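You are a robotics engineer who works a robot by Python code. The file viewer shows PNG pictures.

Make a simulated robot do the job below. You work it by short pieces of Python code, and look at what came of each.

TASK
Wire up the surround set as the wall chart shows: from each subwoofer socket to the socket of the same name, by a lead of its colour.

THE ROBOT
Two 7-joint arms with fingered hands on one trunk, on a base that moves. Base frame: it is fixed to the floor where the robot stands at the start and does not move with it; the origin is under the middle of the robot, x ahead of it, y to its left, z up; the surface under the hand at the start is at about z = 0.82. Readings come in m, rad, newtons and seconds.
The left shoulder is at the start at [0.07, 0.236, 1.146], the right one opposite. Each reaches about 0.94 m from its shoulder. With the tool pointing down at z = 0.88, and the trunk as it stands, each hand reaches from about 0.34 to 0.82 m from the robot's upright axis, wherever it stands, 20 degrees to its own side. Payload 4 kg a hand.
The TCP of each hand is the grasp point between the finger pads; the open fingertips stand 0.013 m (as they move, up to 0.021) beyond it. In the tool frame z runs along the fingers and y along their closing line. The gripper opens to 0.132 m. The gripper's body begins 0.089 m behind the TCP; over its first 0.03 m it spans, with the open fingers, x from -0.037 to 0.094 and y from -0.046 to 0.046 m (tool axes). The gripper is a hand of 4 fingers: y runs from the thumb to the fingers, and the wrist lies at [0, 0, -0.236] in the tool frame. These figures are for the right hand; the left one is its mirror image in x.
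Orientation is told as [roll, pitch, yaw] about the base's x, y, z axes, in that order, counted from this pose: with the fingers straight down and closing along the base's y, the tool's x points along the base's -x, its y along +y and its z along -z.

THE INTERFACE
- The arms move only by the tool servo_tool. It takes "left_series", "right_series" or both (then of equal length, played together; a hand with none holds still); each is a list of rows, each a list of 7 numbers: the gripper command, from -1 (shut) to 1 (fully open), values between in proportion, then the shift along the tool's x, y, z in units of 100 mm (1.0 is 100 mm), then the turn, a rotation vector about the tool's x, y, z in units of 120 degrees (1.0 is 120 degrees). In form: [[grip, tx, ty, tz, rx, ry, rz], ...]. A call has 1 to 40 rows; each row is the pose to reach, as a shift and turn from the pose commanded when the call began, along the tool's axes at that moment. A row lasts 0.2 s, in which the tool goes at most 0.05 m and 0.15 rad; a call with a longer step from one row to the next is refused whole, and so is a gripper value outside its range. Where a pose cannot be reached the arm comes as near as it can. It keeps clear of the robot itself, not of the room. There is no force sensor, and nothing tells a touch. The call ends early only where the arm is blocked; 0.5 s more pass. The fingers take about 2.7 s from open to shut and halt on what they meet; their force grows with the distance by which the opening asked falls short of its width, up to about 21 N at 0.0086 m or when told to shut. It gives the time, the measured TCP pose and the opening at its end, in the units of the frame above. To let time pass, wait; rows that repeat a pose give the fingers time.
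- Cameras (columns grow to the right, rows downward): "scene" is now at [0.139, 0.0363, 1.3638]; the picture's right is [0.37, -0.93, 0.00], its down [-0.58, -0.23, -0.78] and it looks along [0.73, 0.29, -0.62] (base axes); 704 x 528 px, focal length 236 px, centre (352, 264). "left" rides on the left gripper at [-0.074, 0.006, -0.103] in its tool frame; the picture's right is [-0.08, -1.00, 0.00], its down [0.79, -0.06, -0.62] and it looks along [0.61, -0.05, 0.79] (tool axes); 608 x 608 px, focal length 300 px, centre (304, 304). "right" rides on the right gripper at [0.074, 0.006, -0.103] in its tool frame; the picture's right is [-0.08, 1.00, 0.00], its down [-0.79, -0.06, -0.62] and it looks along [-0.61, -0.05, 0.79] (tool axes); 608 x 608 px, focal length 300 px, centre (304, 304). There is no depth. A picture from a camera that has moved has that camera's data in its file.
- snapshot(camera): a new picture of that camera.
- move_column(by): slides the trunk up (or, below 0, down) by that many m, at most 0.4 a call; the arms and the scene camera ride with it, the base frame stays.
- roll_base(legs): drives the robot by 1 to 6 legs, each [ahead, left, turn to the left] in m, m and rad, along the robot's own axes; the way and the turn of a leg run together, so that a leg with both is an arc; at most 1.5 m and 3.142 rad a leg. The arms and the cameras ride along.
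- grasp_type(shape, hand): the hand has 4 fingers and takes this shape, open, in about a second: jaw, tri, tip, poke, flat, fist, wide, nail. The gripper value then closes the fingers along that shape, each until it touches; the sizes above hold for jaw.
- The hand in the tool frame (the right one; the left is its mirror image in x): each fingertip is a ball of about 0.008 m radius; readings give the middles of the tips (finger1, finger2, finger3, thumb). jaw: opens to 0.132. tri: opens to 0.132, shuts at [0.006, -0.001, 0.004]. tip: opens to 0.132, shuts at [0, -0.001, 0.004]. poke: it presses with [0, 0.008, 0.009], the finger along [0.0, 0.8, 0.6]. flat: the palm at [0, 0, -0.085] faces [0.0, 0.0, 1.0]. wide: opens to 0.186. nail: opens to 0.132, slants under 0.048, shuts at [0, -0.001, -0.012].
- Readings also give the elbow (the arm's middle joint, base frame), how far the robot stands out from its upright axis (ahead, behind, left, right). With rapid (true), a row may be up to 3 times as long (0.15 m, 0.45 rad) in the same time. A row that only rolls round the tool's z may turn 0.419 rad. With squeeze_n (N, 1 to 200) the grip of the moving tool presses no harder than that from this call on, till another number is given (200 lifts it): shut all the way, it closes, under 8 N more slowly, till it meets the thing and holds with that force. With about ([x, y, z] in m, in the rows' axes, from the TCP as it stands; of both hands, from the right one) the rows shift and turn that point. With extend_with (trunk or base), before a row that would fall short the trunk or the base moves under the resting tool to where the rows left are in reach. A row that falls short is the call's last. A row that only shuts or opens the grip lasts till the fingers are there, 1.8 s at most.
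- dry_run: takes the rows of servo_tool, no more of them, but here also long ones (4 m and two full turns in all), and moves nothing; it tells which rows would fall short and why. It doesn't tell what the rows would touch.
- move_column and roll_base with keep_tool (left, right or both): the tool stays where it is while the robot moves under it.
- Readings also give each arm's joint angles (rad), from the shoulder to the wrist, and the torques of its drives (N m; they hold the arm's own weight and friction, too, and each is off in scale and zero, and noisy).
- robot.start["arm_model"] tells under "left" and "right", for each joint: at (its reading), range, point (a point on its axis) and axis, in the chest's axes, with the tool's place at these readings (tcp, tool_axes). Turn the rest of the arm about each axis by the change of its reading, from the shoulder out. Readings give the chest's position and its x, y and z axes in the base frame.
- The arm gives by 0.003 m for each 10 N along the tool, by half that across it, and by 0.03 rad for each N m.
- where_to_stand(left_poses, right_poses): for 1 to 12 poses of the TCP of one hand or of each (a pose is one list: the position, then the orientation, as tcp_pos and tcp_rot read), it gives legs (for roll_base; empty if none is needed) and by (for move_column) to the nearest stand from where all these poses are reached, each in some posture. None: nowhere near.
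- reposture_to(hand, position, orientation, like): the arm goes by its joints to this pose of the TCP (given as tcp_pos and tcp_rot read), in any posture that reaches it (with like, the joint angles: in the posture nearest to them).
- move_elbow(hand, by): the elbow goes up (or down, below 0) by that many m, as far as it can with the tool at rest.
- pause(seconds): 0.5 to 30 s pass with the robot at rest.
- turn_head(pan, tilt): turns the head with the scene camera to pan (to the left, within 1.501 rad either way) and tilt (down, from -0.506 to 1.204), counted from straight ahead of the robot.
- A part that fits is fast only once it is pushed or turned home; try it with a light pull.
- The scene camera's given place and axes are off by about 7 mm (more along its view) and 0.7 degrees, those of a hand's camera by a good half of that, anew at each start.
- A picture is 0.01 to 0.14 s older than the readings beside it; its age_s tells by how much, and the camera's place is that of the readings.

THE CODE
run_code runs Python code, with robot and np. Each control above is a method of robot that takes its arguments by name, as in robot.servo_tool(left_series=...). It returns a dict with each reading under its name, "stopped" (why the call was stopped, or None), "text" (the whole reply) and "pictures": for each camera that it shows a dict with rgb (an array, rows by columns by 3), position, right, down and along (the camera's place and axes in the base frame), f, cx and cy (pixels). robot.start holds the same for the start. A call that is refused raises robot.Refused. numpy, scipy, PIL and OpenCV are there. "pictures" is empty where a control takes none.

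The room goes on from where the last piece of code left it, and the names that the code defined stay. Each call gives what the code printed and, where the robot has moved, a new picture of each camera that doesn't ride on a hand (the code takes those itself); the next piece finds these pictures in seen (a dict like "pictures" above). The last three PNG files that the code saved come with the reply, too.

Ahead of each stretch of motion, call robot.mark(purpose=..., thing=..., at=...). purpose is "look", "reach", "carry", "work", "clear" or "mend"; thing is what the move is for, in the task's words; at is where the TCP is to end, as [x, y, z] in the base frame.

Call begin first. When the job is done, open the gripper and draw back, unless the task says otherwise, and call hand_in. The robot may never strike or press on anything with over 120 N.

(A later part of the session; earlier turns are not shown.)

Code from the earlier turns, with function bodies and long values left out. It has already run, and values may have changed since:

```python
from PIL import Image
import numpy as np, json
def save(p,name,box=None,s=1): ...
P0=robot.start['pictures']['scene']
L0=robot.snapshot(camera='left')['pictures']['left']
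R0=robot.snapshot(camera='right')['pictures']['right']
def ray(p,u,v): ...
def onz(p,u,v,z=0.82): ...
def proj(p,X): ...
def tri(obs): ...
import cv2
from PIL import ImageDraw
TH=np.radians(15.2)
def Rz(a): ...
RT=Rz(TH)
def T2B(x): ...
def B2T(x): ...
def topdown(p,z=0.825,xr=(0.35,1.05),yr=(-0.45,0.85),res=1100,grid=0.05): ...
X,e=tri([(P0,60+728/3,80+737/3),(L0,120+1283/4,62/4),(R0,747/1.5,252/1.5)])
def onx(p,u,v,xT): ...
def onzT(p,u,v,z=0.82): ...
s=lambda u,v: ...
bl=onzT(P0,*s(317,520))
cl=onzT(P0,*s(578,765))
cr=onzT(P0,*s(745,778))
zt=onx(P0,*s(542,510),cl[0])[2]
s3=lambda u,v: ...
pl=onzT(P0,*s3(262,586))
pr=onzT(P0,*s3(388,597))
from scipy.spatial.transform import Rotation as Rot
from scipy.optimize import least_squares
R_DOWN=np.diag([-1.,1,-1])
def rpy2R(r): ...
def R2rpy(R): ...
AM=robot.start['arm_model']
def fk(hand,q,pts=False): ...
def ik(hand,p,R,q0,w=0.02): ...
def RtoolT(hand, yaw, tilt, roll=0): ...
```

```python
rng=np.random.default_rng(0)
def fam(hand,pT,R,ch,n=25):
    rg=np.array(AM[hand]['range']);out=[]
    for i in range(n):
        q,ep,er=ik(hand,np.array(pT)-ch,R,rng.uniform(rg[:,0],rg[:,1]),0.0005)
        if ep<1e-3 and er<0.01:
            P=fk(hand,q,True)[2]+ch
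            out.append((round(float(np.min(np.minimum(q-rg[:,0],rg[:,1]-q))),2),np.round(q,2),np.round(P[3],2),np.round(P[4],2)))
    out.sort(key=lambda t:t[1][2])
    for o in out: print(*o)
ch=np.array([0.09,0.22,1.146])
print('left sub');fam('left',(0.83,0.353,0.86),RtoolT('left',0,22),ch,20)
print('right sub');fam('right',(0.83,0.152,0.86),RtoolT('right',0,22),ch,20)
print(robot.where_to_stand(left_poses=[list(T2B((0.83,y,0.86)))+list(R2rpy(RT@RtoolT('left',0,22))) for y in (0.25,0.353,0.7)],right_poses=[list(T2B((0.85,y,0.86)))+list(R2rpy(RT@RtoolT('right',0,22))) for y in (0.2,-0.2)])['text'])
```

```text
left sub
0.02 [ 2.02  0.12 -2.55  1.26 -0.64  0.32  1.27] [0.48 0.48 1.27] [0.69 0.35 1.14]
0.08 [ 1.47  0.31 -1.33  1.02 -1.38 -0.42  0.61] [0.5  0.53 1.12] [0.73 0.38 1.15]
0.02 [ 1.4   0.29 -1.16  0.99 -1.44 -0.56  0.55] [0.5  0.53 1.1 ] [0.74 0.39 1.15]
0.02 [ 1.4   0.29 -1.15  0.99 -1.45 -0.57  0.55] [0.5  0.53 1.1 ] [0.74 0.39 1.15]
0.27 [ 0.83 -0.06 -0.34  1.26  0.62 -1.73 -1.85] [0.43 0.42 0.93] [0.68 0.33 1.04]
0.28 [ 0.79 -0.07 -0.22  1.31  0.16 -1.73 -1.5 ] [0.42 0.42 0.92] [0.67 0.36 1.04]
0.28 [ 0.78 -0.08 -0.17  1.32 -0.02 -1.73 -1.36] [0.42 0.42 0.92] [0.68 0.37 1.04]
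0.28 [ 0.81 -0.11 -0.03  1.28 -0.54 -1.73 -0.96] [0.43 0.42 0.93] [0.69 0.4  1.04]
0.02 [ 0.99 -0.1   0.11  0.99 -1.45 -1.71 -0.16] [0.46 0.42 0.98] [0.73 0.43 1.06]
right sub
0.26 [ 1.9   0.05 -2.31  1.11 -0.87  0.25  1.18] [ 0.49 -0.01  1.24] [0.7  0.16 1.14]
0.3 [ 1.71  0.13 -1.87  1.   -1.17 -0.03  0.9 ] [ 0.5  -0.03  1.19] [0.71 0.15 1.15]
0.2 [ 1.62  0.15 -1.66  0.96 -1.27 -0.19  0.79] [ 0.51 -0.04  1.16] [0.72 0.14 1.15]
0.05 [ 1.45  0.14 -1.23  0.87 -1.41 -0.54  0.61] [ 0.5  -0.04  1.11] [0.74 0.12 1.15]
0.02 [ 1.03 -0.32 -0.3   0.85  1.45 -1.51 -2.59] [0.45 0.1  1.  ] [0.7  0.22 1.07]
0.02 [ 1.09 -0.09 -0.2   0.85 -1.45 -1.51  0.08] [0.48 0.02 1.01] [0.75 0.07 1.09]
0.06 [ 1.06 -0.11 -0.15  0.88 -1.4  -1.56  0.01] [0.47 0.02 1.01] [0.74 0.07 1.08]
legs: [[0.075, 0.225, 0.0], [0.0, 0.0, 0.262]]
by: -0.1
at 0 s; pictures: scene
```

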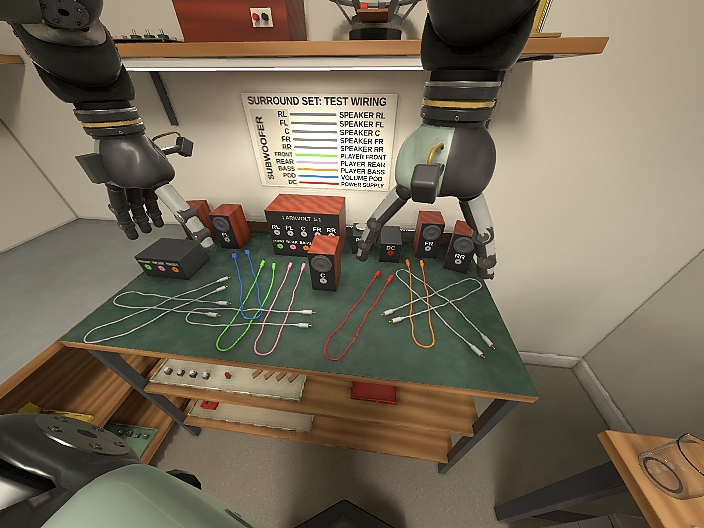

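```python
def arc(dx,dy,th):
    if abs(th)<1e-4: return [dx,dy,th]
    V=np.array([[np.sin(th)/th,-(1-np.cos(th))/th],[(1-np.cos(th))/th,np.sin(th)/th]])
    a=np.linalg.solve(V,[dx,dy]);return [float(a[0]),float(a[1]),float(th)]
tg=T2B((0.09,0.22,0))
robot.mark(purpose='reach',thing='green lead',at=list(map(float,T2B((0.54,0.55,1.156)))))
r=robot.roll_base(legs=[arc(tg[0]+0.0006,tg[1]-0.0012,TH+0.002)])
print(r['stopped'],r['robot x, y, heading'],B2T(list(r['robot x, y, heading'][:2])+[0]))
r=robot.turn_head(pan=0.0,tilt=0.62)
r=robot.grasp_type(shape='tip',hand='left')
print(r['text']);ST=r
L1=robot.snapshot(camera='left')['pictures']['left'];save(L1,'l.png',None,1.5)
R1=robot.snapshot(camera='right')['pictures']['right'];save(R1,'r.png',None,1.5)
P1=robot.snapshot(camera='scene')['pictures']['scene'];save(P1,'a.png',(100,80,600,400),3)
```

```text
None [0.0287, 0.2359, 0.264] [0.0895 0.2201 0.    ]
time: 4.6
left_tcp_pos: [0.2514, 0.7519, 1.1555]
left_tcp_rot: [-0.002, 0.0, 0.267]
left_opening: 0.1323
left_shape: tip
left_fingertips: [[-0.0228, 0.1005, -0.0106], [-0.0001, 0.0738, 0.0047], [0.0232, 0.1011, -0.0107], [0.0, -0.0761, 0.004]]
left_joint angles: [0.197, 2.56, 0.04, 1.946, -1.388, 1.002, -2.751]
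left_joint torques: [6.04, 9.37, 4.96, -6.85, 0.02, -0.03, 0.02]
left_elbow: [-0.0395, 0.659, 1.4378]
right_tcp_pos: [0.4142, 0.3842, 1.1822]
right_tcp_rot: [-0.002, 0.002, 0.267]
right_opening: 0.1318
right_shape: jaw
right_fingertips: [[0.0223, 0.0741, 0.0052], [-0.0007, 0.0741, 0.0049], [-0.0231, 0.0742, 0.0048], [0.0, -0.0747, 0.004]]
right_joint angles: [2.632, 0.026, -1.84, 1.508, -1.463, 1.072, 1.389]
right_joint torques: [12.89, 8.11, 3.83, -8.08, -0.24, -0.05, 0.03]
right_elbow: [0.3259, 0.0956, 1.4447]
trunk travel left (down, up): [-0.625, 0.315]
robot x, y, heading: [0.0287, 0.2357, 0.264]
stands out: [0.457, 0.288, 0.551, 0.299]
chest position: [0.0326, 0.2385, 1.1442]
chest axes: [[0.9644, 0.2645, -0.0022], [-0.2645, 0.9644, -0.0016], [0.0017, 0.0021, 1.0]]
head pan, tilt: [-0.002, 0.62]
at 5 s; pictures: scene, l.png, r.png, a.png
```

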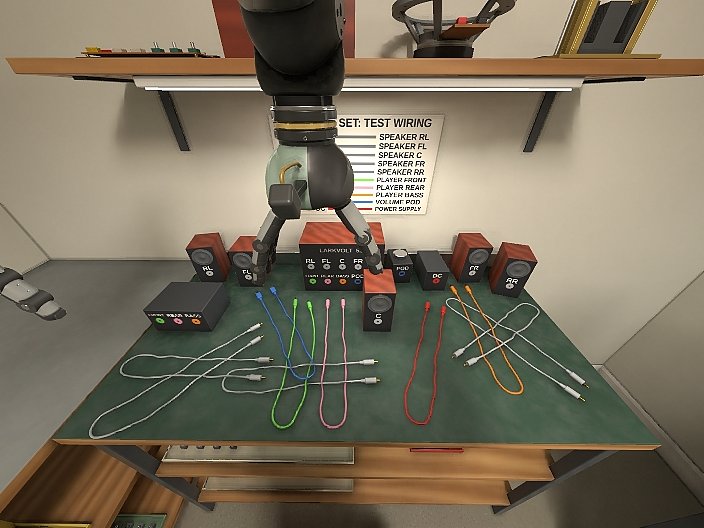

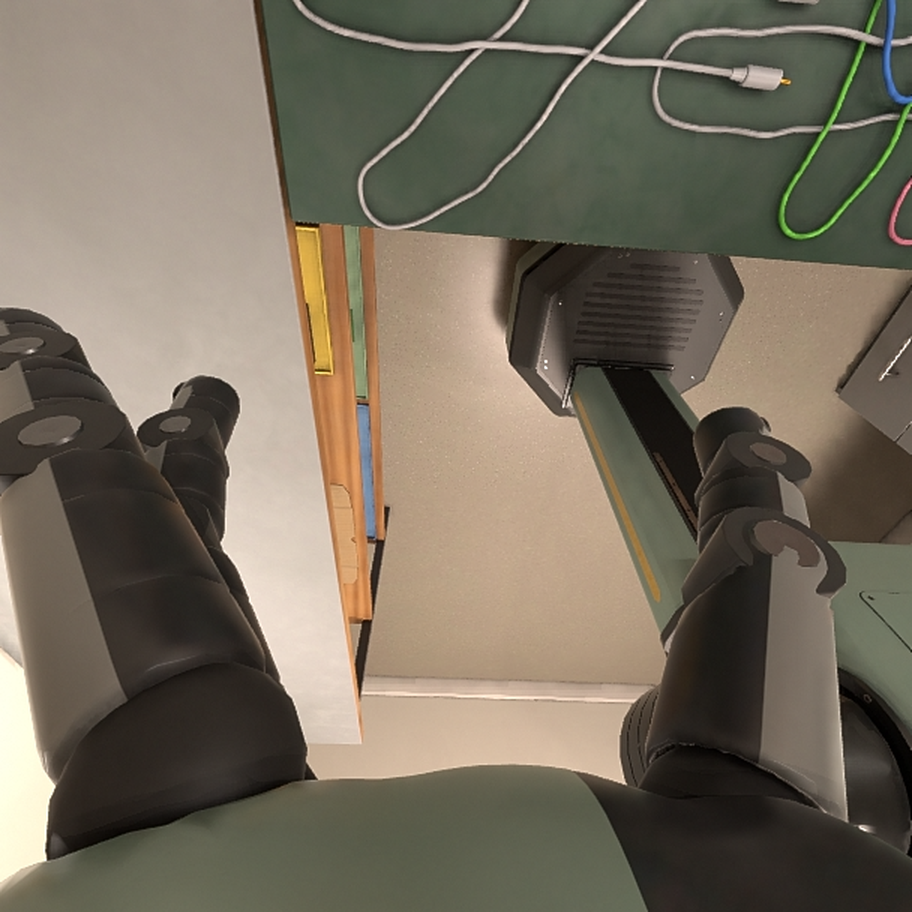

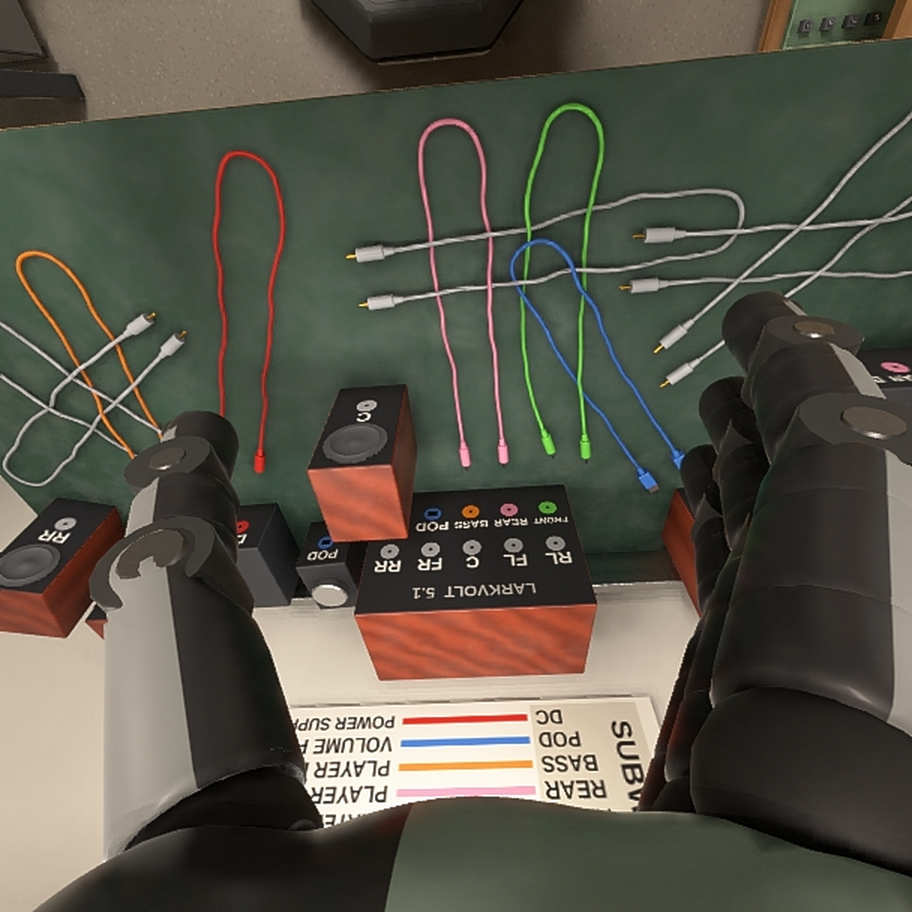

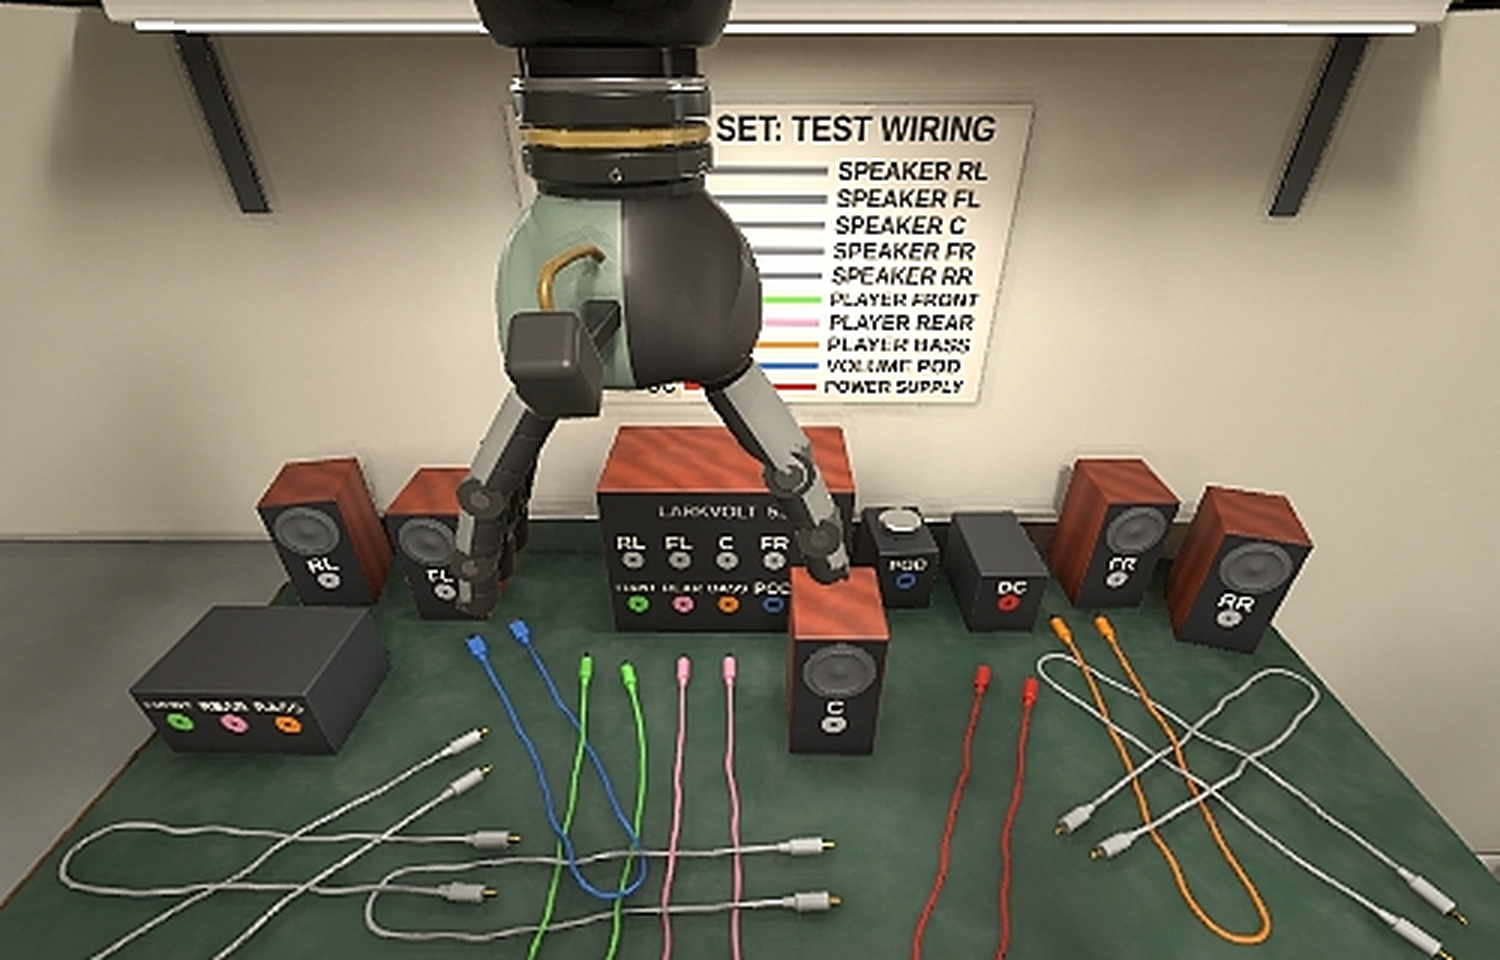

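```python
def savez(p,name,box,s,rot=False,step=10):
    # zoomed crop with pixel ticks; rot shows it turned by 180 degrees (hand cameras upright)
    im=Image.fromarray(np.asarray(p['rgb']).astype(np.uint8)).crop(box)
    im=im.resize((int(im.width*s),int(im.height*s)),Image.BICUBIC)
    if rot: im=im.rotate(180)
    d=ImageDraw.Draw(im)
    for u in range(int(np.ceil(box[0]/step)*step),box[2],step):
        x=(u-box[0])*s; x=im.width-x if rot else x
        d.line([(x,0),(x,8)],fill=(255,255,0));d.text((x-8,9),str(u),fill=(255,255,0))
    for v in range(int(np.ceil(box[1]/step)*step),box[3],step):
        y=(v-box[1])*s; y=im.height-y if rot else y
        d.line([(0,y),(8,y)],fill=(255,255,0));d.text((10,y-5),str(v),fill=(255,255,0))
    im.save(name);return im
savez(R1,'a.png',(195,245,465,465),5)
topdown(R1,0.827,(0.40,0.95),(-0.2,0.65),1700).save('b.png')
topdown(P1,0.827).save('c.png')
print({k:v for k,v in R1.items() if k!='rgb'})
```

```text
{'position': array([0.3409, 0.371 , 1.2864]), 'right': array([-0.1896,  0.9818, -0.0031]), 'down': array([0.7726, 0.1511, 0.6167]), 'along': array([ 0.606 ,  0.1145, -0.7872]), 'f': 300.5, 'cx': 304.0, 'cy': 304.0, 'age_s': 0.022}
at 5 s; pictures: a.png, b.png, c.png
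```

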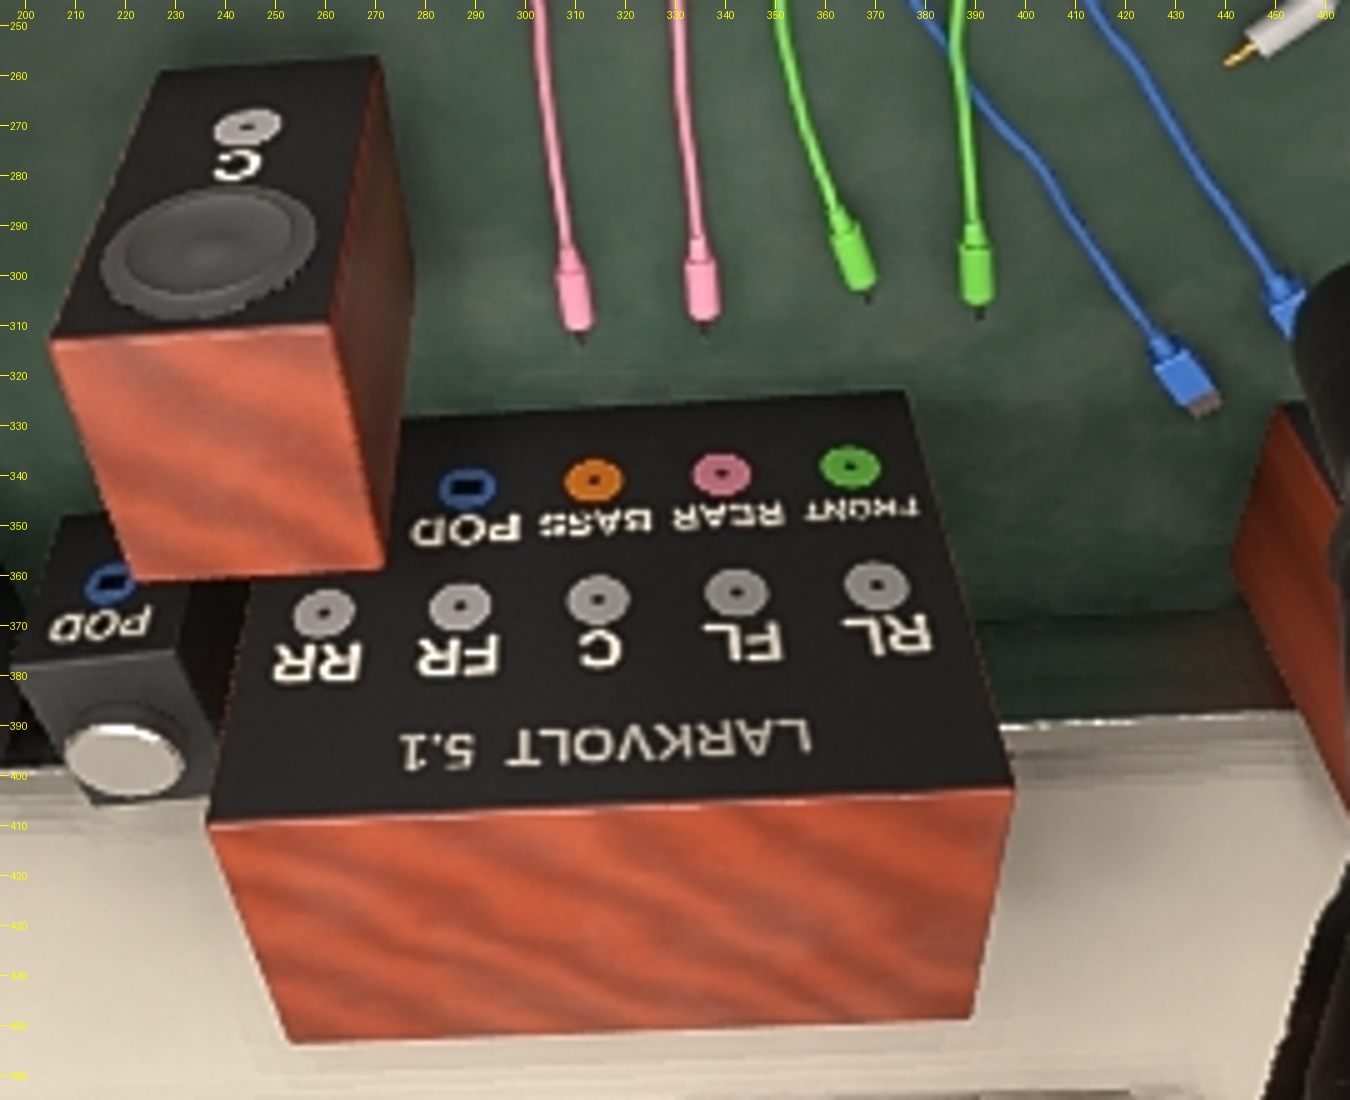

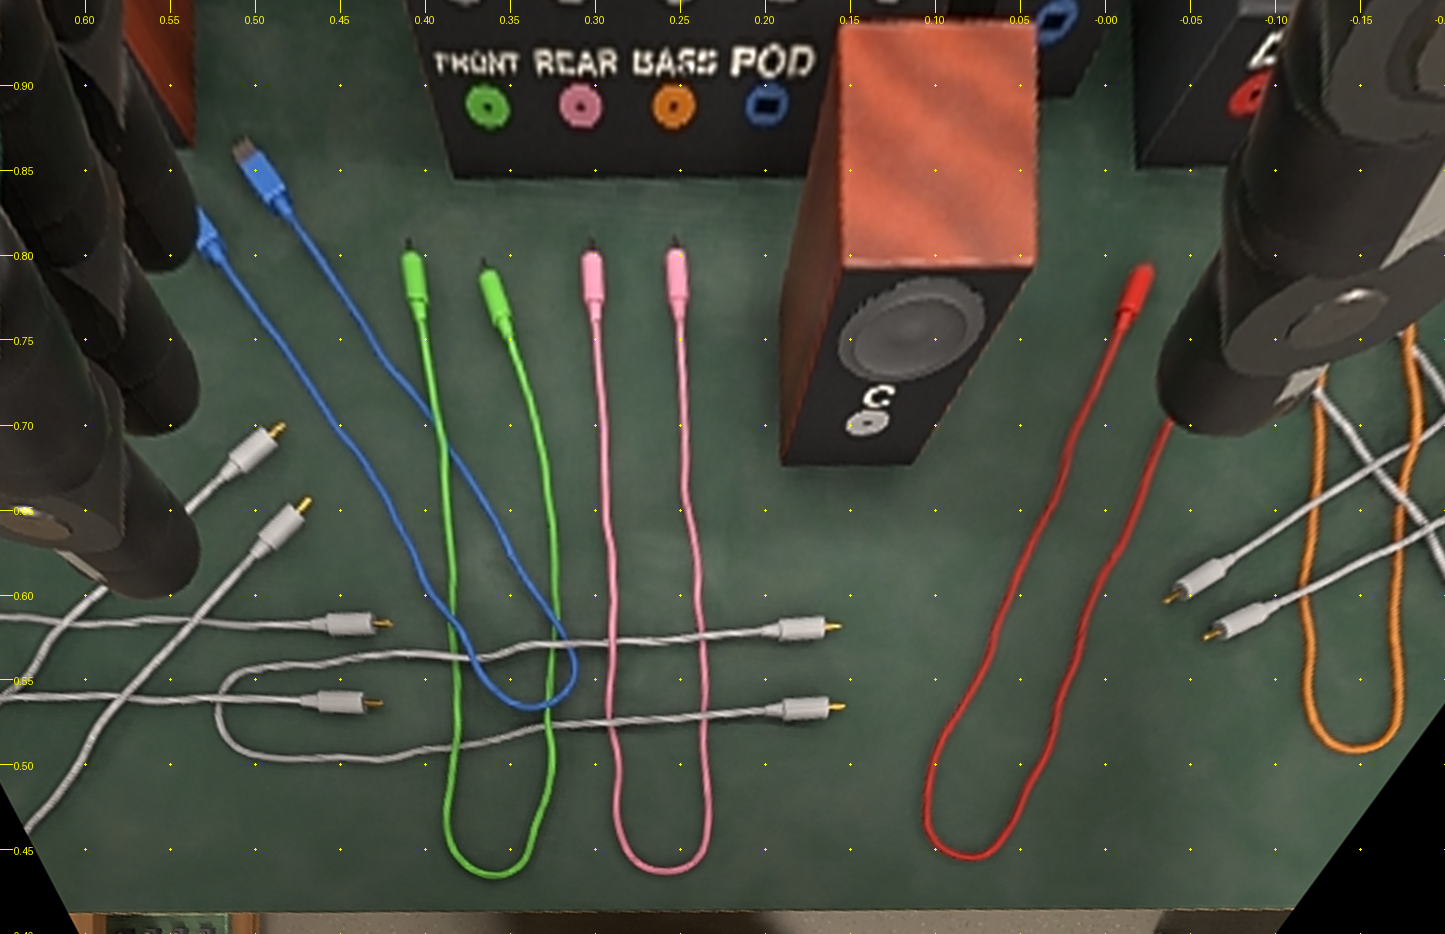

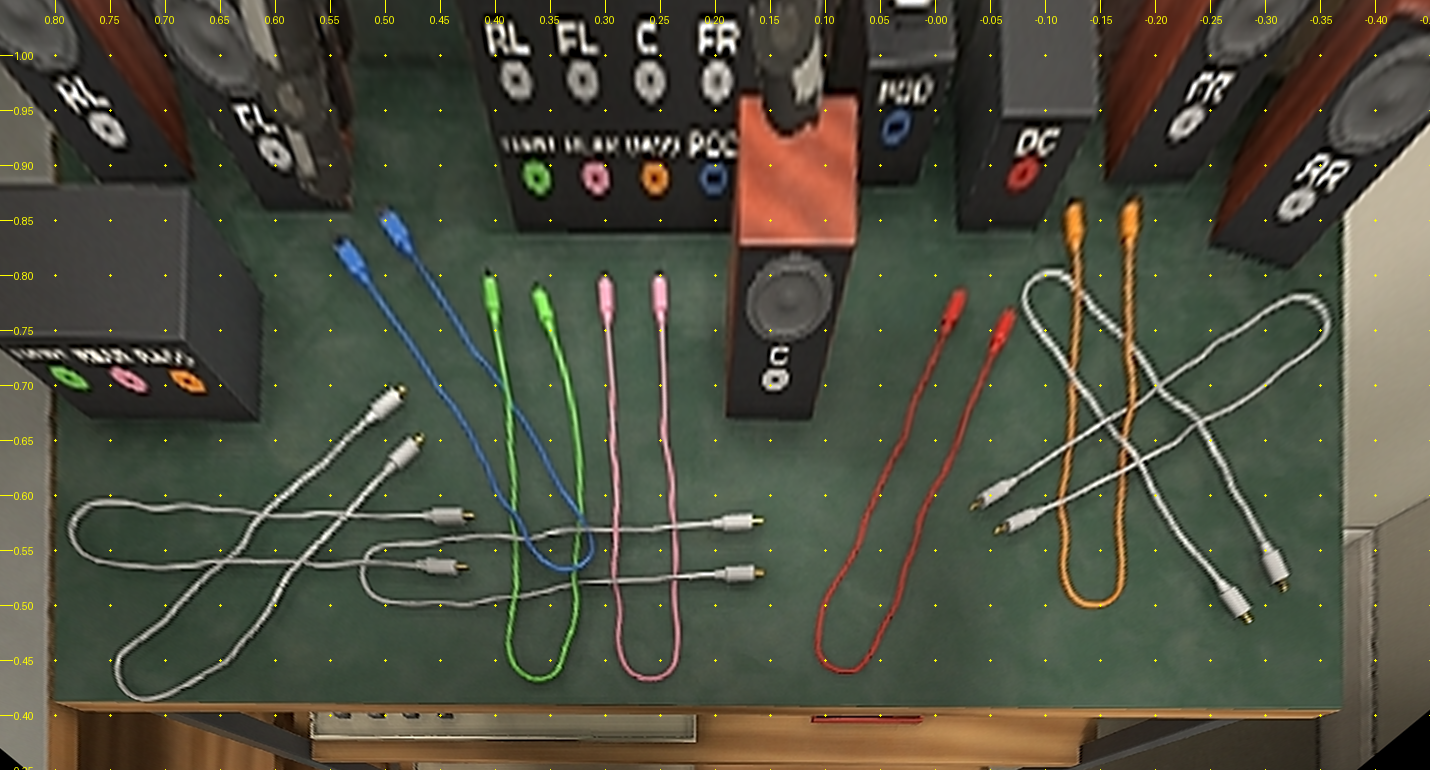

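```python
c=[onzT(R1,227,259.3),onzT(R1,270.7,256.3)];print('C base',c)
tp=[onx(R1,205,312.7,c[0][0]),onx(R1,261,309.7,c[0][0])];print(tp)
print([onzT(R1,u,v,tp[0][2]) for u,v in [(222,361),(272,358.5)]])
print('sub',onzT(R1,376.3,323.2),onzT(R1,276,329.3))
GR={'left':1.0,'right':1.0}
def pose(hand,st=None):
    st=st or ST
    return B2T(st[hand+'_tcp_pos']),RT.T@rpy2R(st[hand+'_tcp_rot'])
def g_of(op): return float(np.clip(2*op/0.132-1,-1,1))
def plan(hand,wps,v=0.045,w=0.13,blend=0.04,minrows=1,start=None):
    """wps: list of (pT,RT,grip or None). rounded polyline, eased; returns world rows"""
    p0,R0_=start or pose(hand);g=GR[hand]
    K=[(p0,R0_,g)]
    for wp in wps:
        g=wp[2] if len(wp)>2 and wp[2] is not None else g
        K.append((np.array(wp[0],float),K[-1][1] if wp[1] is None else wp[1],g))
    def lerp(a,b,t):
        return (a[0]+(b[0]-a[0])*t,Rot.from_rotvec(Rot.from_matrix(b[1]@a[1].T).as_rotvec()*t).as_matrix()@a[1],a[2]+(b[2]-a[2])*t)
    D=[K[0]]
    for i in range(1,len(K)):
        a,b=K[i-1],K[i];L=np.linalg.norm(b[0]-a[0])
        t0=0 if i==1 else min(0.45,blend/max(L,1e-6)); t1=1 if i==len(K)-1 else 1-min(0.45,blend/max(L,1e-6))
        for t in np.linspace(t0,t1,30)[1:]: D.append(lerp(a,b,t))
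        if i<len(K)-1:
            c=K[i+1];L2=np.linalg.norm(c[0]-b[0]);A=lerp(a,b,t1);C=lerp(b,c,min(0.45,blend/max(L2,1e-6)))
            for t in np.linspace(0,1,16)[1:]: D.append(lerp(lerp(A,b,t),lerp(b,C,t),t))
    S=[0]
    for a,b in zip(D[:-1],D[1:]):
        S.append(S[-1]+max(np.linalg.norm(b[0]-a[0])/v,np.linalg.norm(Rot.from_matrix(b[1]@a[1].T).as_rotvec())/w,abs(b[2]-a[2])/0.16,1e-9))
    S=np.array(S);tot=S[-1]
    n=max(minrows,1)
    while True:
        sp=np.minimum(1,np.minimum((np.arange(n)+1)/2.5,(n-np.arange(n))/3.0))
        if sp.sum()>=tot: break
        n+=1
    out=[]
    for s_ in np.cumsum(sp)/sp.sum()*tot:
        j=int(np.clip(np.searchsorted(S,s_),1,len(S)-1));out.append(lerp(D[j-1],D[j],float(np.clip((s_-S[j-1])/(S[j]-S[j-1]),0,1))))
    return out
def torows(W,p0,R0_):
    return [[float(np.clip(g,-1,1))]+list(map(float,R0_.T@(p-p0)*10))+list(map(float,Rot.from_matrix(R0_.T@R).as_rotvec()/np.radians(120))) for p,R,g in W]
def show(hand):
    p,R=pose(hand);print(hand,'t',ST['time'],'p',p,'open',ST[hand+'_opening'],'q',np.round(ST[hand+'_joint angles'],2),'elb',np.round(B2T(ST[hand+'_elbow']),2),'stopped',ST['stopped'])
def servo(**k):
    global ST
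    ST=robot.servo_tool(**k)
    for h in ('left','right'):
        if h+'_series' in k: GR[h]=k[h+'_series'][-1][0]
    if ST['stopped']: print('STOPPED',ST['stopped'])
    return ST
def go(hand,wps,dry=False,extra={},**k):
    W=plan(hand,wps,**k)
    if dry:
        t=robot.dry_run(**{hand+'_series':torows(W[:40],*pose(hand))})['text'];print(len(W),'rows:',t);return
    while W:
        servo(**{hand+'_series':torows(W[:40],*pose(hand))},**extra);W=W[40:]
        if ST['stopped']: break
    show(hand)
    p,R=pose(hand);print('  err',(p-np.array(wps[-1][0]))*1000, '' if wps[-1][1] is None else np.degrees(Rot.from_matrix(R@wps[-1][1].T).as_rotvec()).round(2))
def mark(purpose,thing,pT): robot.mark(purpose=purpose,thing=thing,at=[float(x) for x in T2B(pT)])
def snap(cam): return robot.snapshot(camera=cam)['pictures'][cam]
Rc=RtoolT('right',0,8)
go('right',[((0.715,0.152,1.04),Rc),((0.727,0.152,0.935),Rc)],dry=True)
go('right',[((0.715,0.152,1.04),Rc),((0.727,0.152,0.935),Rc),((0.727,0.152,0.975),Rc),((0.48,-0.04,0.975),Rc),((0.48,-0.04,0.935),Rc)],dry=True)
```

```text
C base [array([0.6806, 0.1117, 0.82  ]), array([0.6803, 0.1896, 0.82  ])]
[array([0.6806, 0.1116, 0.9676]), array([0.6806, 0.1897, 0.9679])]
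[array([0.7803, 0.1109, 0.9676]), array([0.7801, 0.1908, 0.9676])]
sub [0.8517 0.3857 0.82  ] [0.8539 0.1759 0.82  ]
11 rows: every row is in reach
right fingertips at the last pose, as now bent (base frame): [[0.621, 0.402, 0.929], [0.642, 0.408, 0.932], [0.664, 0.414, 0.935], [0.682, 0.264, 0.933]]
19 rows: every row is in reach
right fingertips at the last pose, as now bent (base frame): [[0.433, 0.152, 0.928], [0.455, 0.158, 0.932], [0.477, 0.164, 0.935], [0.494, 0.014, 0.933]]
at 5 s; pictures: scene
```

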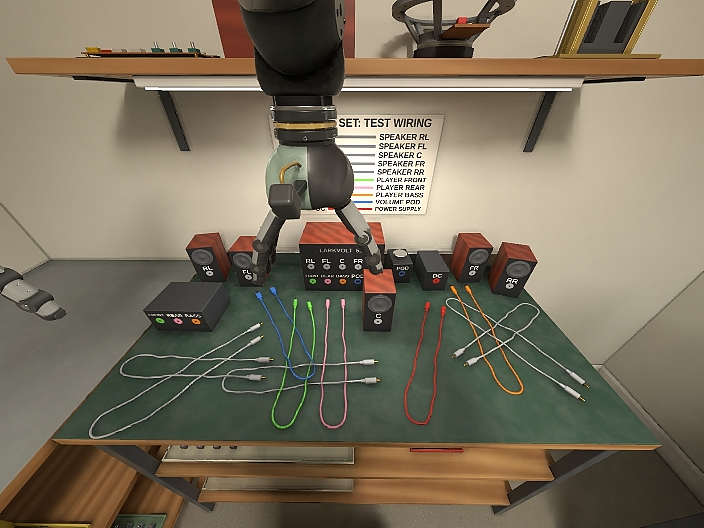

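```python
print([onx(P1,14,73,x) for x in (0.7,0.75,0.8)])
mark('reach','C speaker (in the way of the subwoofer sockets)',(0.729,0.151,0.943))
go('right',[((0.705,0.151,1.02),Rc),((0.729,0.151,0.943),Rc)],blend=0.03)
R2=snap('right');savez(R2,'r.png',(0,0,608,608),1.6,True,50)
```

```text
[array([0.7   , 0.7371, 1.3948]), array([0.75  , 0.793 , 1.3976]), array([0.8   , 0.8489, 1.4005])]
right t 7.5 p [0.7285 0.1511 0.9437] open 0.1318 q [ 2.14  0.14 -2.21  1.38 -1.08  0.52  1.23] elb [ 0.47 -0.04  1.32] stopped None
  err [-0.5027  0.0813  0.7   ] [-0.    0.21  0.1 ]
at 8 s; pictures: scene, r.png
```

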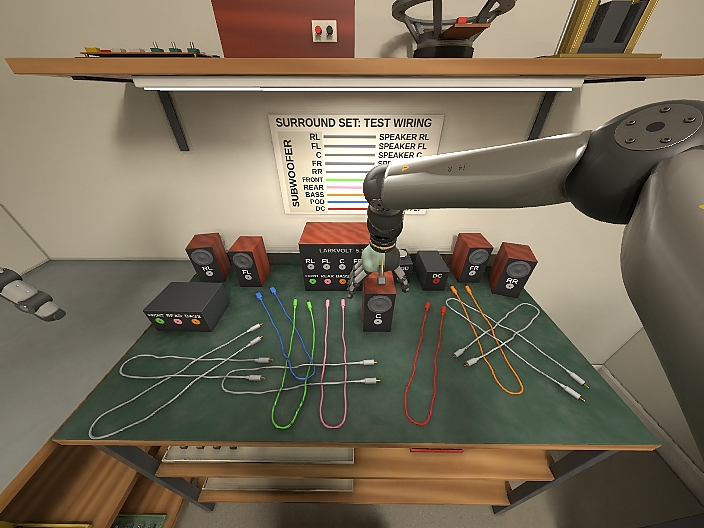

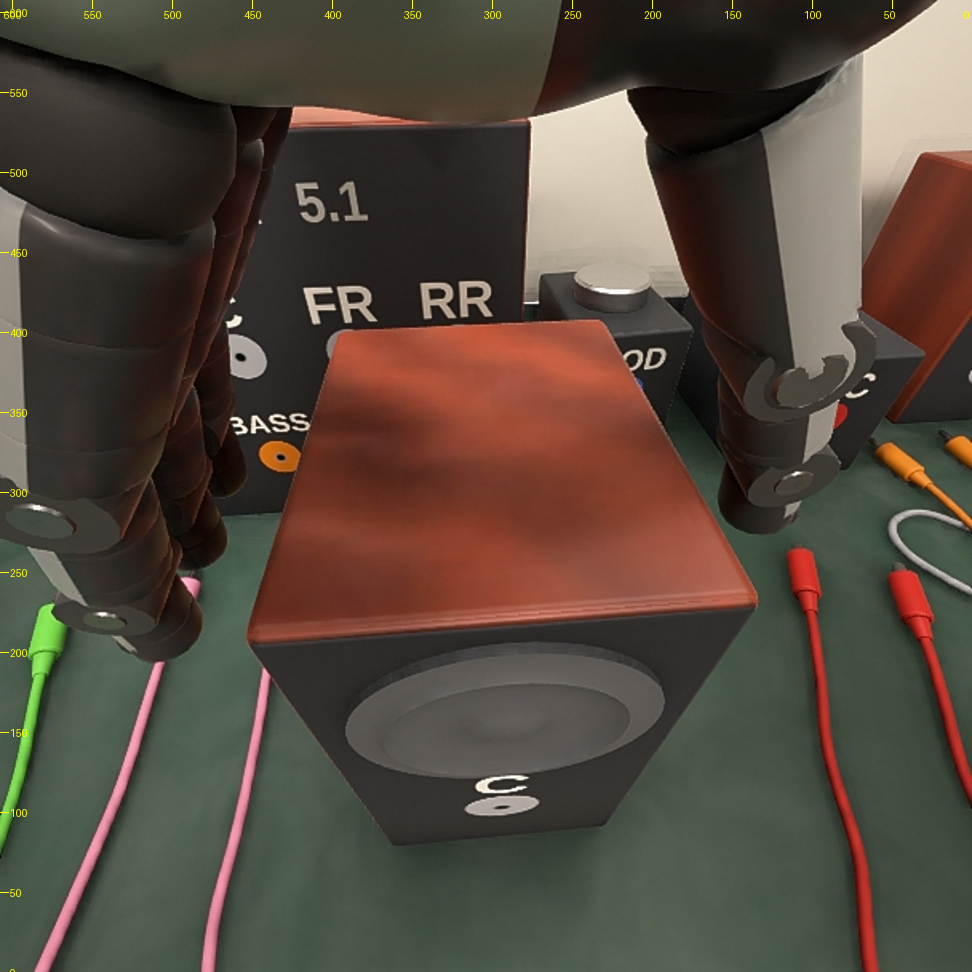

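```python
def grip(hand,g,n=1,**k):
    servo(**{hand+'_series':[[g,0,0,0,0,0,0]]*n},**k);print('open',ST[hand+'_opening'],np.array(ST[hand+'_fingertips']))
print([onzT(R2,608-u/1.6,608-v/1.6) for u,v in [(395,845),(606,824)]])
t0=np.array(ST['right_joint torques'])
grip('right',g_of(0.06))
t1=np.array(ST['right_joint torques'])
p,R=pose('right')
mark('carry','C speaker (set aside)',(0.48,-0.04,0.943))
go('right',[(p+[0,0,0.012],R)],v=0.005)
print(t0,t1,ST['right_joint torques'],np.array(ST['right_fingertips']))
R3=snap('right');savez(R3,'r.png',(0,0,608,608),1.6,True,50)
```

```text
[array([0.6779, 0.1891, 0.82  ]), array([0.6783, 0.1106, 0.82  ])]
open 0.0729 [[ 0.0231  0.042   0.0049]
 [-0.0001  0.0418  0.0053]
 [-0.0227  0.0414  0.0053]
 [ 0.     -0.0502  0.0037]]
right t 11.0 p [0.7299 0.1516 0.9565] open 0.0726 q [ 2.16  0.14 -2.21  1.38 -1.09  0.54  1.22] elb [ 0.46 -0.04  1.32] stopped None
  err [ 1.5702 -0.323   0.3   ] [-0.11  0.06 -0.02]
[22.31  3.37  6.31 -6.19 -0.14 -0.25  0.08] [21.55  4.42  4.84 -6.31 -0.79 -0.49  0.07] [25.5, 3.47, 7.68, -8.49, -0.07, -0.47, 0.08] [[ 0.0231  0.042   0.0049]
 [-0.0001  0.0418  0.0053]
 [-0.0227  0.0414  0.0053]
 [ 0.     -0.0502  0.0037]]
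at 11 s; pictures: scene, r.png
```

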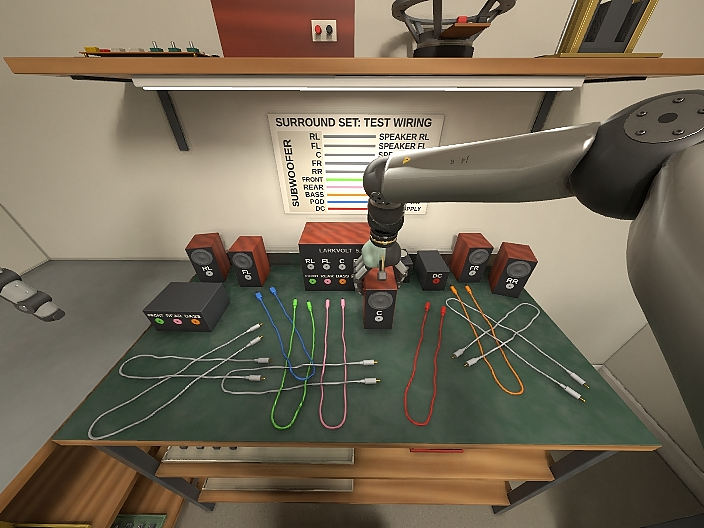

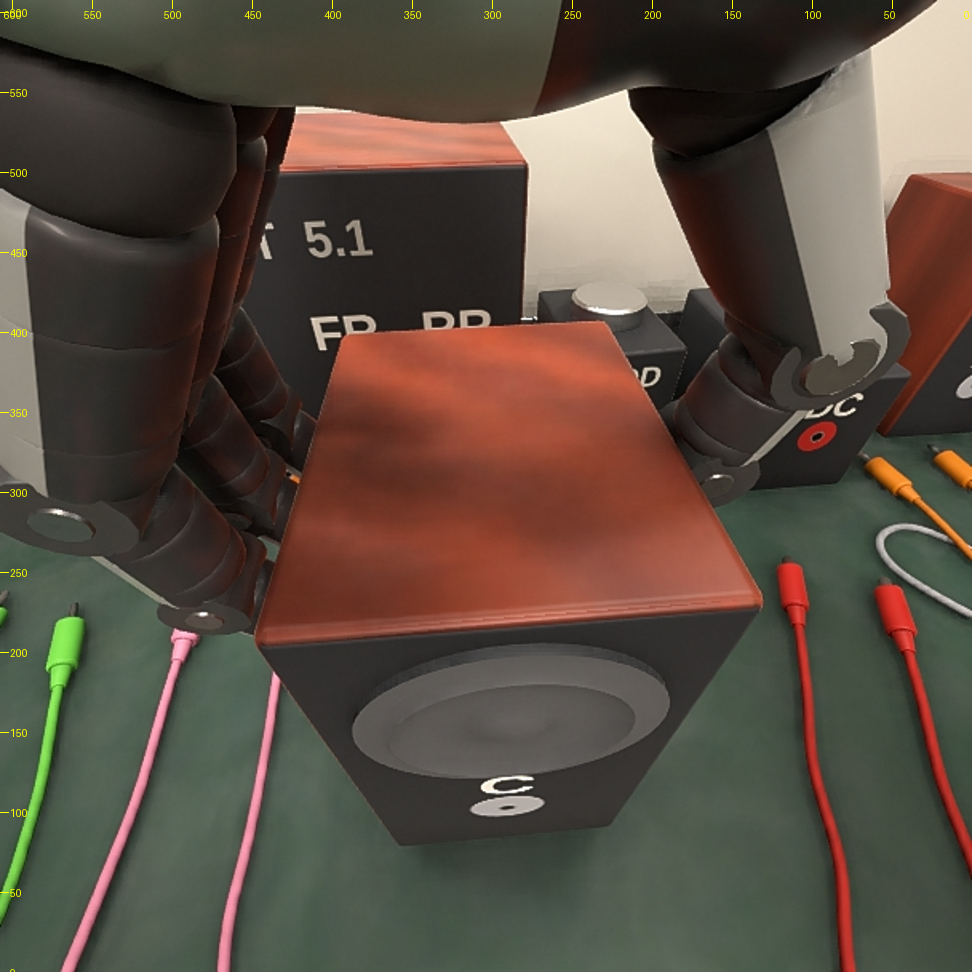

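```python
p,R=pose('right')
C_HOME=np.array([0.7285,0.1511,0.9437])
go('right',[((0.715,0.14,0.985),R),((0.48,-0.043,0.985),R),((0.478,-0.043,0.953),R)],v=0.035,blend=0.03)
R4=snap('right');savez(R4,'r.png',(0,0,608,608),1.6,True,50)
```

```text
right t 14.4 p [ 0.4777 -0.0441  0.9529] open 0.0725 q [ 2.55  1.   -2.23  2.48 -1.28  0.32  1.38] elb [ 0.3  -0.29  1.31] stopped None
  err [-0.3467 -1.0775 -0.1   ] [ 0.11 -0.06  0.02]
at 14 s; pictures: scene, r.png
```

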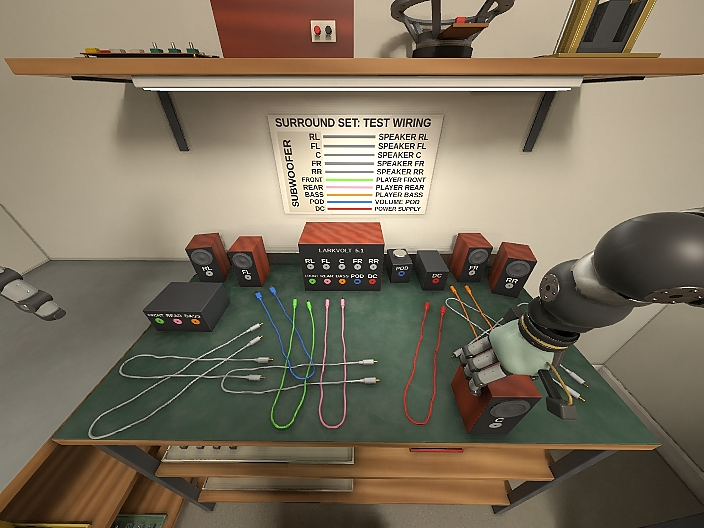

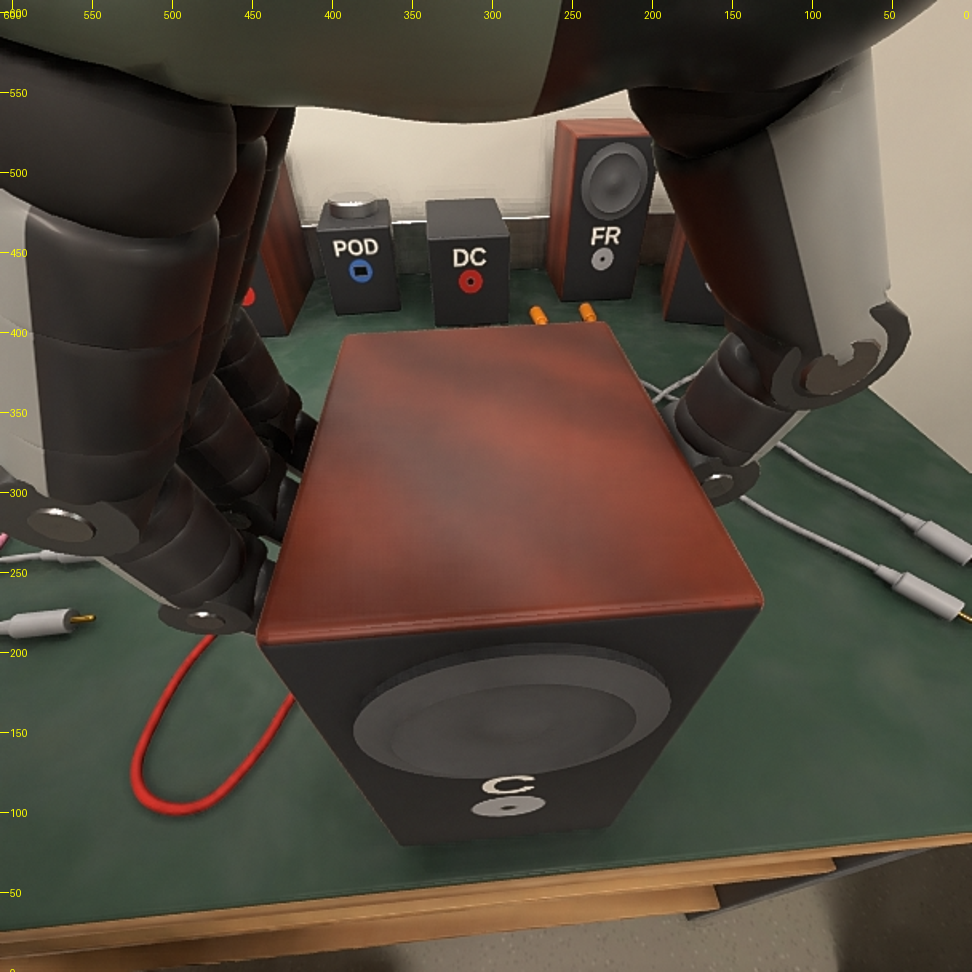

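```python
p,R=pose('right')
go('right',[((p[0],p[1],0.9425),R)],v=0.005)
mark('clear','C speaker',(0.66,0.0,1.02))
grip('right',g_of(0.11))
p,R=pose('right');C_PARK=p.copy()
go('right',[(p+[0.005,0,0.075],R),((0.66,0.0,1.02),RtoolT('right',-10,25))],blend=0.03)
R5=snap('right');savez(R5,'r.png',(0,0,608,608),1.6,True,50)
def chest(st=None):
    st=st or ST
    return B2T(st['chest position']),RT.T@np.array(st['chest axes']).T
c,Rch=chest();print(c,Rch)
pl=np.array([0.66,0.36,1.05]);Rl=RtoolT('left',15,25)
q1,ep,er=ik('left',Rch.T@(pl-c),Rch.T@Rl,np.array([2.1,0.3,-2.2,1.5,-0.9,0.3,1.2]),0.003);print(q1,ep,er)
q0=np.array(ST['left_joint angles'])
for t in np.linspace(0,1,9):
    pp,RR,P=fk('left',q0+(q1-q0)*t,True);print(round(t,2),Rch@pp+c,RR[:,2].round(2),(Rch@P[3]+c).round(2),(Rch@P[5]+c).round(2))
```

```text
right t 15.4 p [ 0.4756 -0.0444  0.9459] open 0.072 q [ 2.53  1.   -2.25  2.48 -1.26  0.29  1.39] elb [ 0.3  -0.29  1.31] stopped None
  err [-2.0433 -0.2739  3.4   ] [ 0.17 -0.17 -0.03]
open 0.1092 [[ 0.0235  0.0631  0.0054]
 [-0.0007  0.063   0.0053]
 [-0.0225  0.0635  0.0051]
 [ 0.0003 -0.0645  0.0039]]
right t 19.8 p [ 0.6588 -0.0006  1.0197] open 0.1093 q [ 2.45  0.65 -2.19  2.04 -1.19  0.14  1.46] elb [ 0.36 -0.2   1.36] stopped None
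  err [-1.2233 -0.6468 -0.3   ] [-0.1  -0.25  0.1 ]
[0.0962 0.219  1.1463] [[ 1.     -0.0024  0.0024]
 [ 0.0024  1.      0.0005]
 [-0.0024 -0.0005  1.    ]]
[ 2.4542  0.4023 -2.117   1.9238 -1.2083  0.2648  1.6781] 3.1522742368906423e-07 8.414378061779608e-06
0.0 [0.4389 0.6556 1.1593] [ 0.  0. -1.] [0.14 0.64 1.44] [0.44 0.66 1.4 ]
0.12 [0.4289 0.6999 1.1141] [ 0.16 -0.23 -0.96] [0.09 0.72 1.36] [0.39 0.75 1.34]
0.25 [0.4532 0.69   1.0517] [ 0.24 -0.43 -0.87] [0.09 0.77 1.27] [0.4  0.79 1.26]
0.38 [0.5032 0.6297 1.005 ] [ 0.24 -0.59 -0.77] [0.14 0.8  1.19] [0.45 0.77 1.19]
0.5 [0.5543 0.5377 0.9875] [ 0.16 -0.66 -0.73] [0.22 0.8  1.15] [0.52 0.69 1.16]
0.62 [0.5877 0.4413 0.9905] [ 0.08 -0.62 -0.78] [0.31 0.77 1.16] [0.57 0.59 1.17]
0.75 [0.6054 0.3688 0.9987] [ 0.07 -0.47 -0.88] [0.38 0.72 1.22] [0.59 0.48 1.21]
0.88 [0.6253 0.3401 1.0113] [ 0.19 -0.21 -0.96] [0.41 0.65 1.3 ] [0.58 0.39 1.24]
1.0 [0.66 0.36 1.05] [ 0.41  0.11 -0.91] [0.38 0.56 1.39] [0.56 0.33 1.26]
at 20 s; pictures: scene, r.png
```

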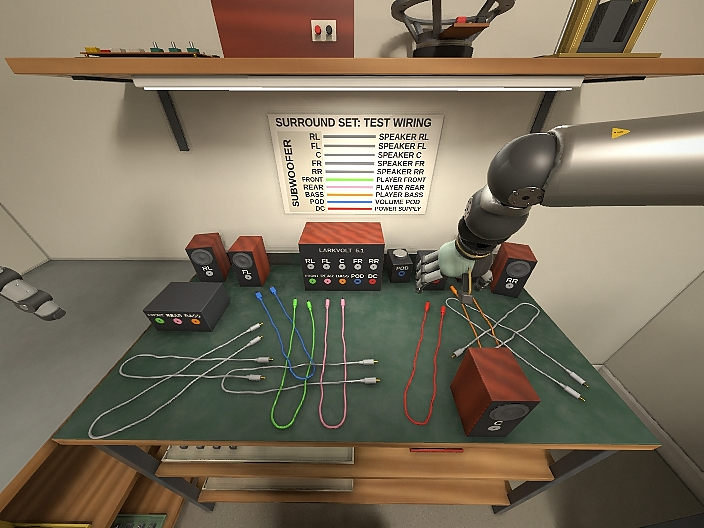

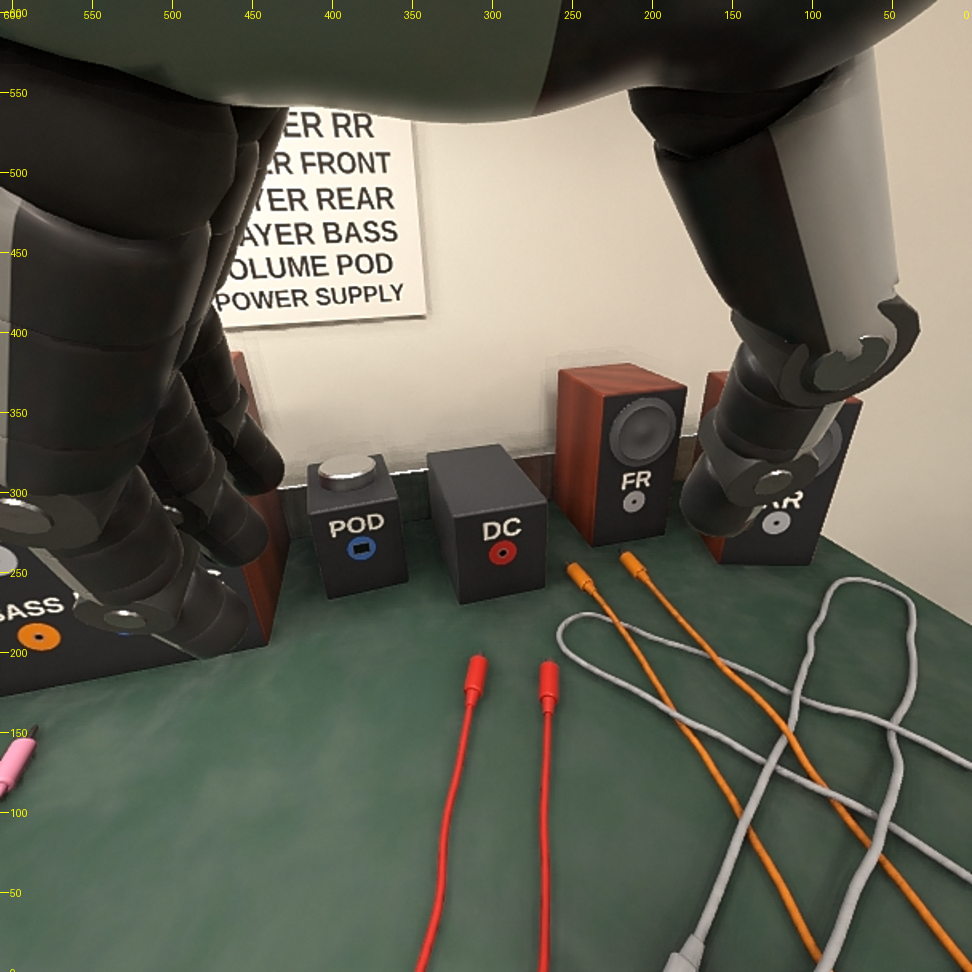

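```python
pl=np.array([0.66,0.33,1.0]);Rl=RtoolT('left',18,28)
q1,ep,er=ik('left',Rch.T@(pl-c),Rch.T@Rl,np.array([2.1,0.3,-2.2,1.5,-0.9,0.3,1.2]),0.003);print(q1,ep,er)
for t in np.linspace(0,1,9):
    pp,RR,P=fk('left',q0+(q1-q0)*t,True);print(round(t,2),Rch@pp+c,RR[:,2].round(2),(Rch@P[3]+c).round(2),(Rch@P[5]+c).round(2))
mark('reach','green lead, first plug',(0.77,0.356,0.832))
try:
    ST=robot.reposture_to(hand='left',position=[float(x) for x in T2B(pl)],orientation=[float(x) for x in R2rpy(RT@Rl)],like=[float(x) for x in q1])
    show('left')
except robot.Refused as e: print(e)
L2=snap('left');savez(L2,'l.png',(0,0,608,608),1.6,False,50)
```

```text
[ 2.3608  0.2934 -2.1194  1.957  -1.1874  0.1278  1.8704] 3.6321332238555237e-07 1.1603443713376727e-05
0.0 [0.4389 0.6556 1.1593] [ 0.  0. -1.] [0.14 0.64 1.44] [0.44 0.66 1.4 ]
0.12 [0.431  0.7005 1.1064] [ 0.15 -0.22 -0.96] [0.09 0.72 1.36] [0.4  0.75 1.33]
0.25 [0.4576 0.687  1.0364] [ 0.22 -0.43 -0.88] [0.1  0.78 1.26] [0.4  0.79 1.24]
0.38 [0.5088 0.6195 0.9836] [ 0.21 -0.58 -0.79] [0.15 0.8  1.18] [0.46 0.76 1.17]
0.5 [0.5585 0.5191 0.9613] [ 0.13 -0.64 -0.76] [0.24 0.79 1.14] [0.53 0.67 1.14]
0.62 [0.588  0.416  0.9594] [ 0.05 -0.59 -0.81] [0.33 0.76 1.15] [0.58 0.56 1.15]
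0.75 [0.6015 0.34   0.9616] [ 0.06 -0.42 -0.9 ] [0.41 0.7  1.21] [0.59 0.44 1.18]
0.88 [0.6203 0.3106 0.9672] [ 0.2  -0.16 -0.97] [0.43 0.62 1.29] [0.57 0.35 1.2 ]
1.0 [0.66 0.33 1.  ] [ 0.45  0.14 -0.88] [0.41 0.53 1.38] [0.55 0.3  1.21]
left t 26.6 p [0.6594 0.3298 0.9997] open 0.1323 q [ 2.36  0.3  -2.1   1.96 -1.2   0.13  1.87] elb [0.42 0.53 1.38] stopped None
at 27 s; pictures: scene, l.png
```

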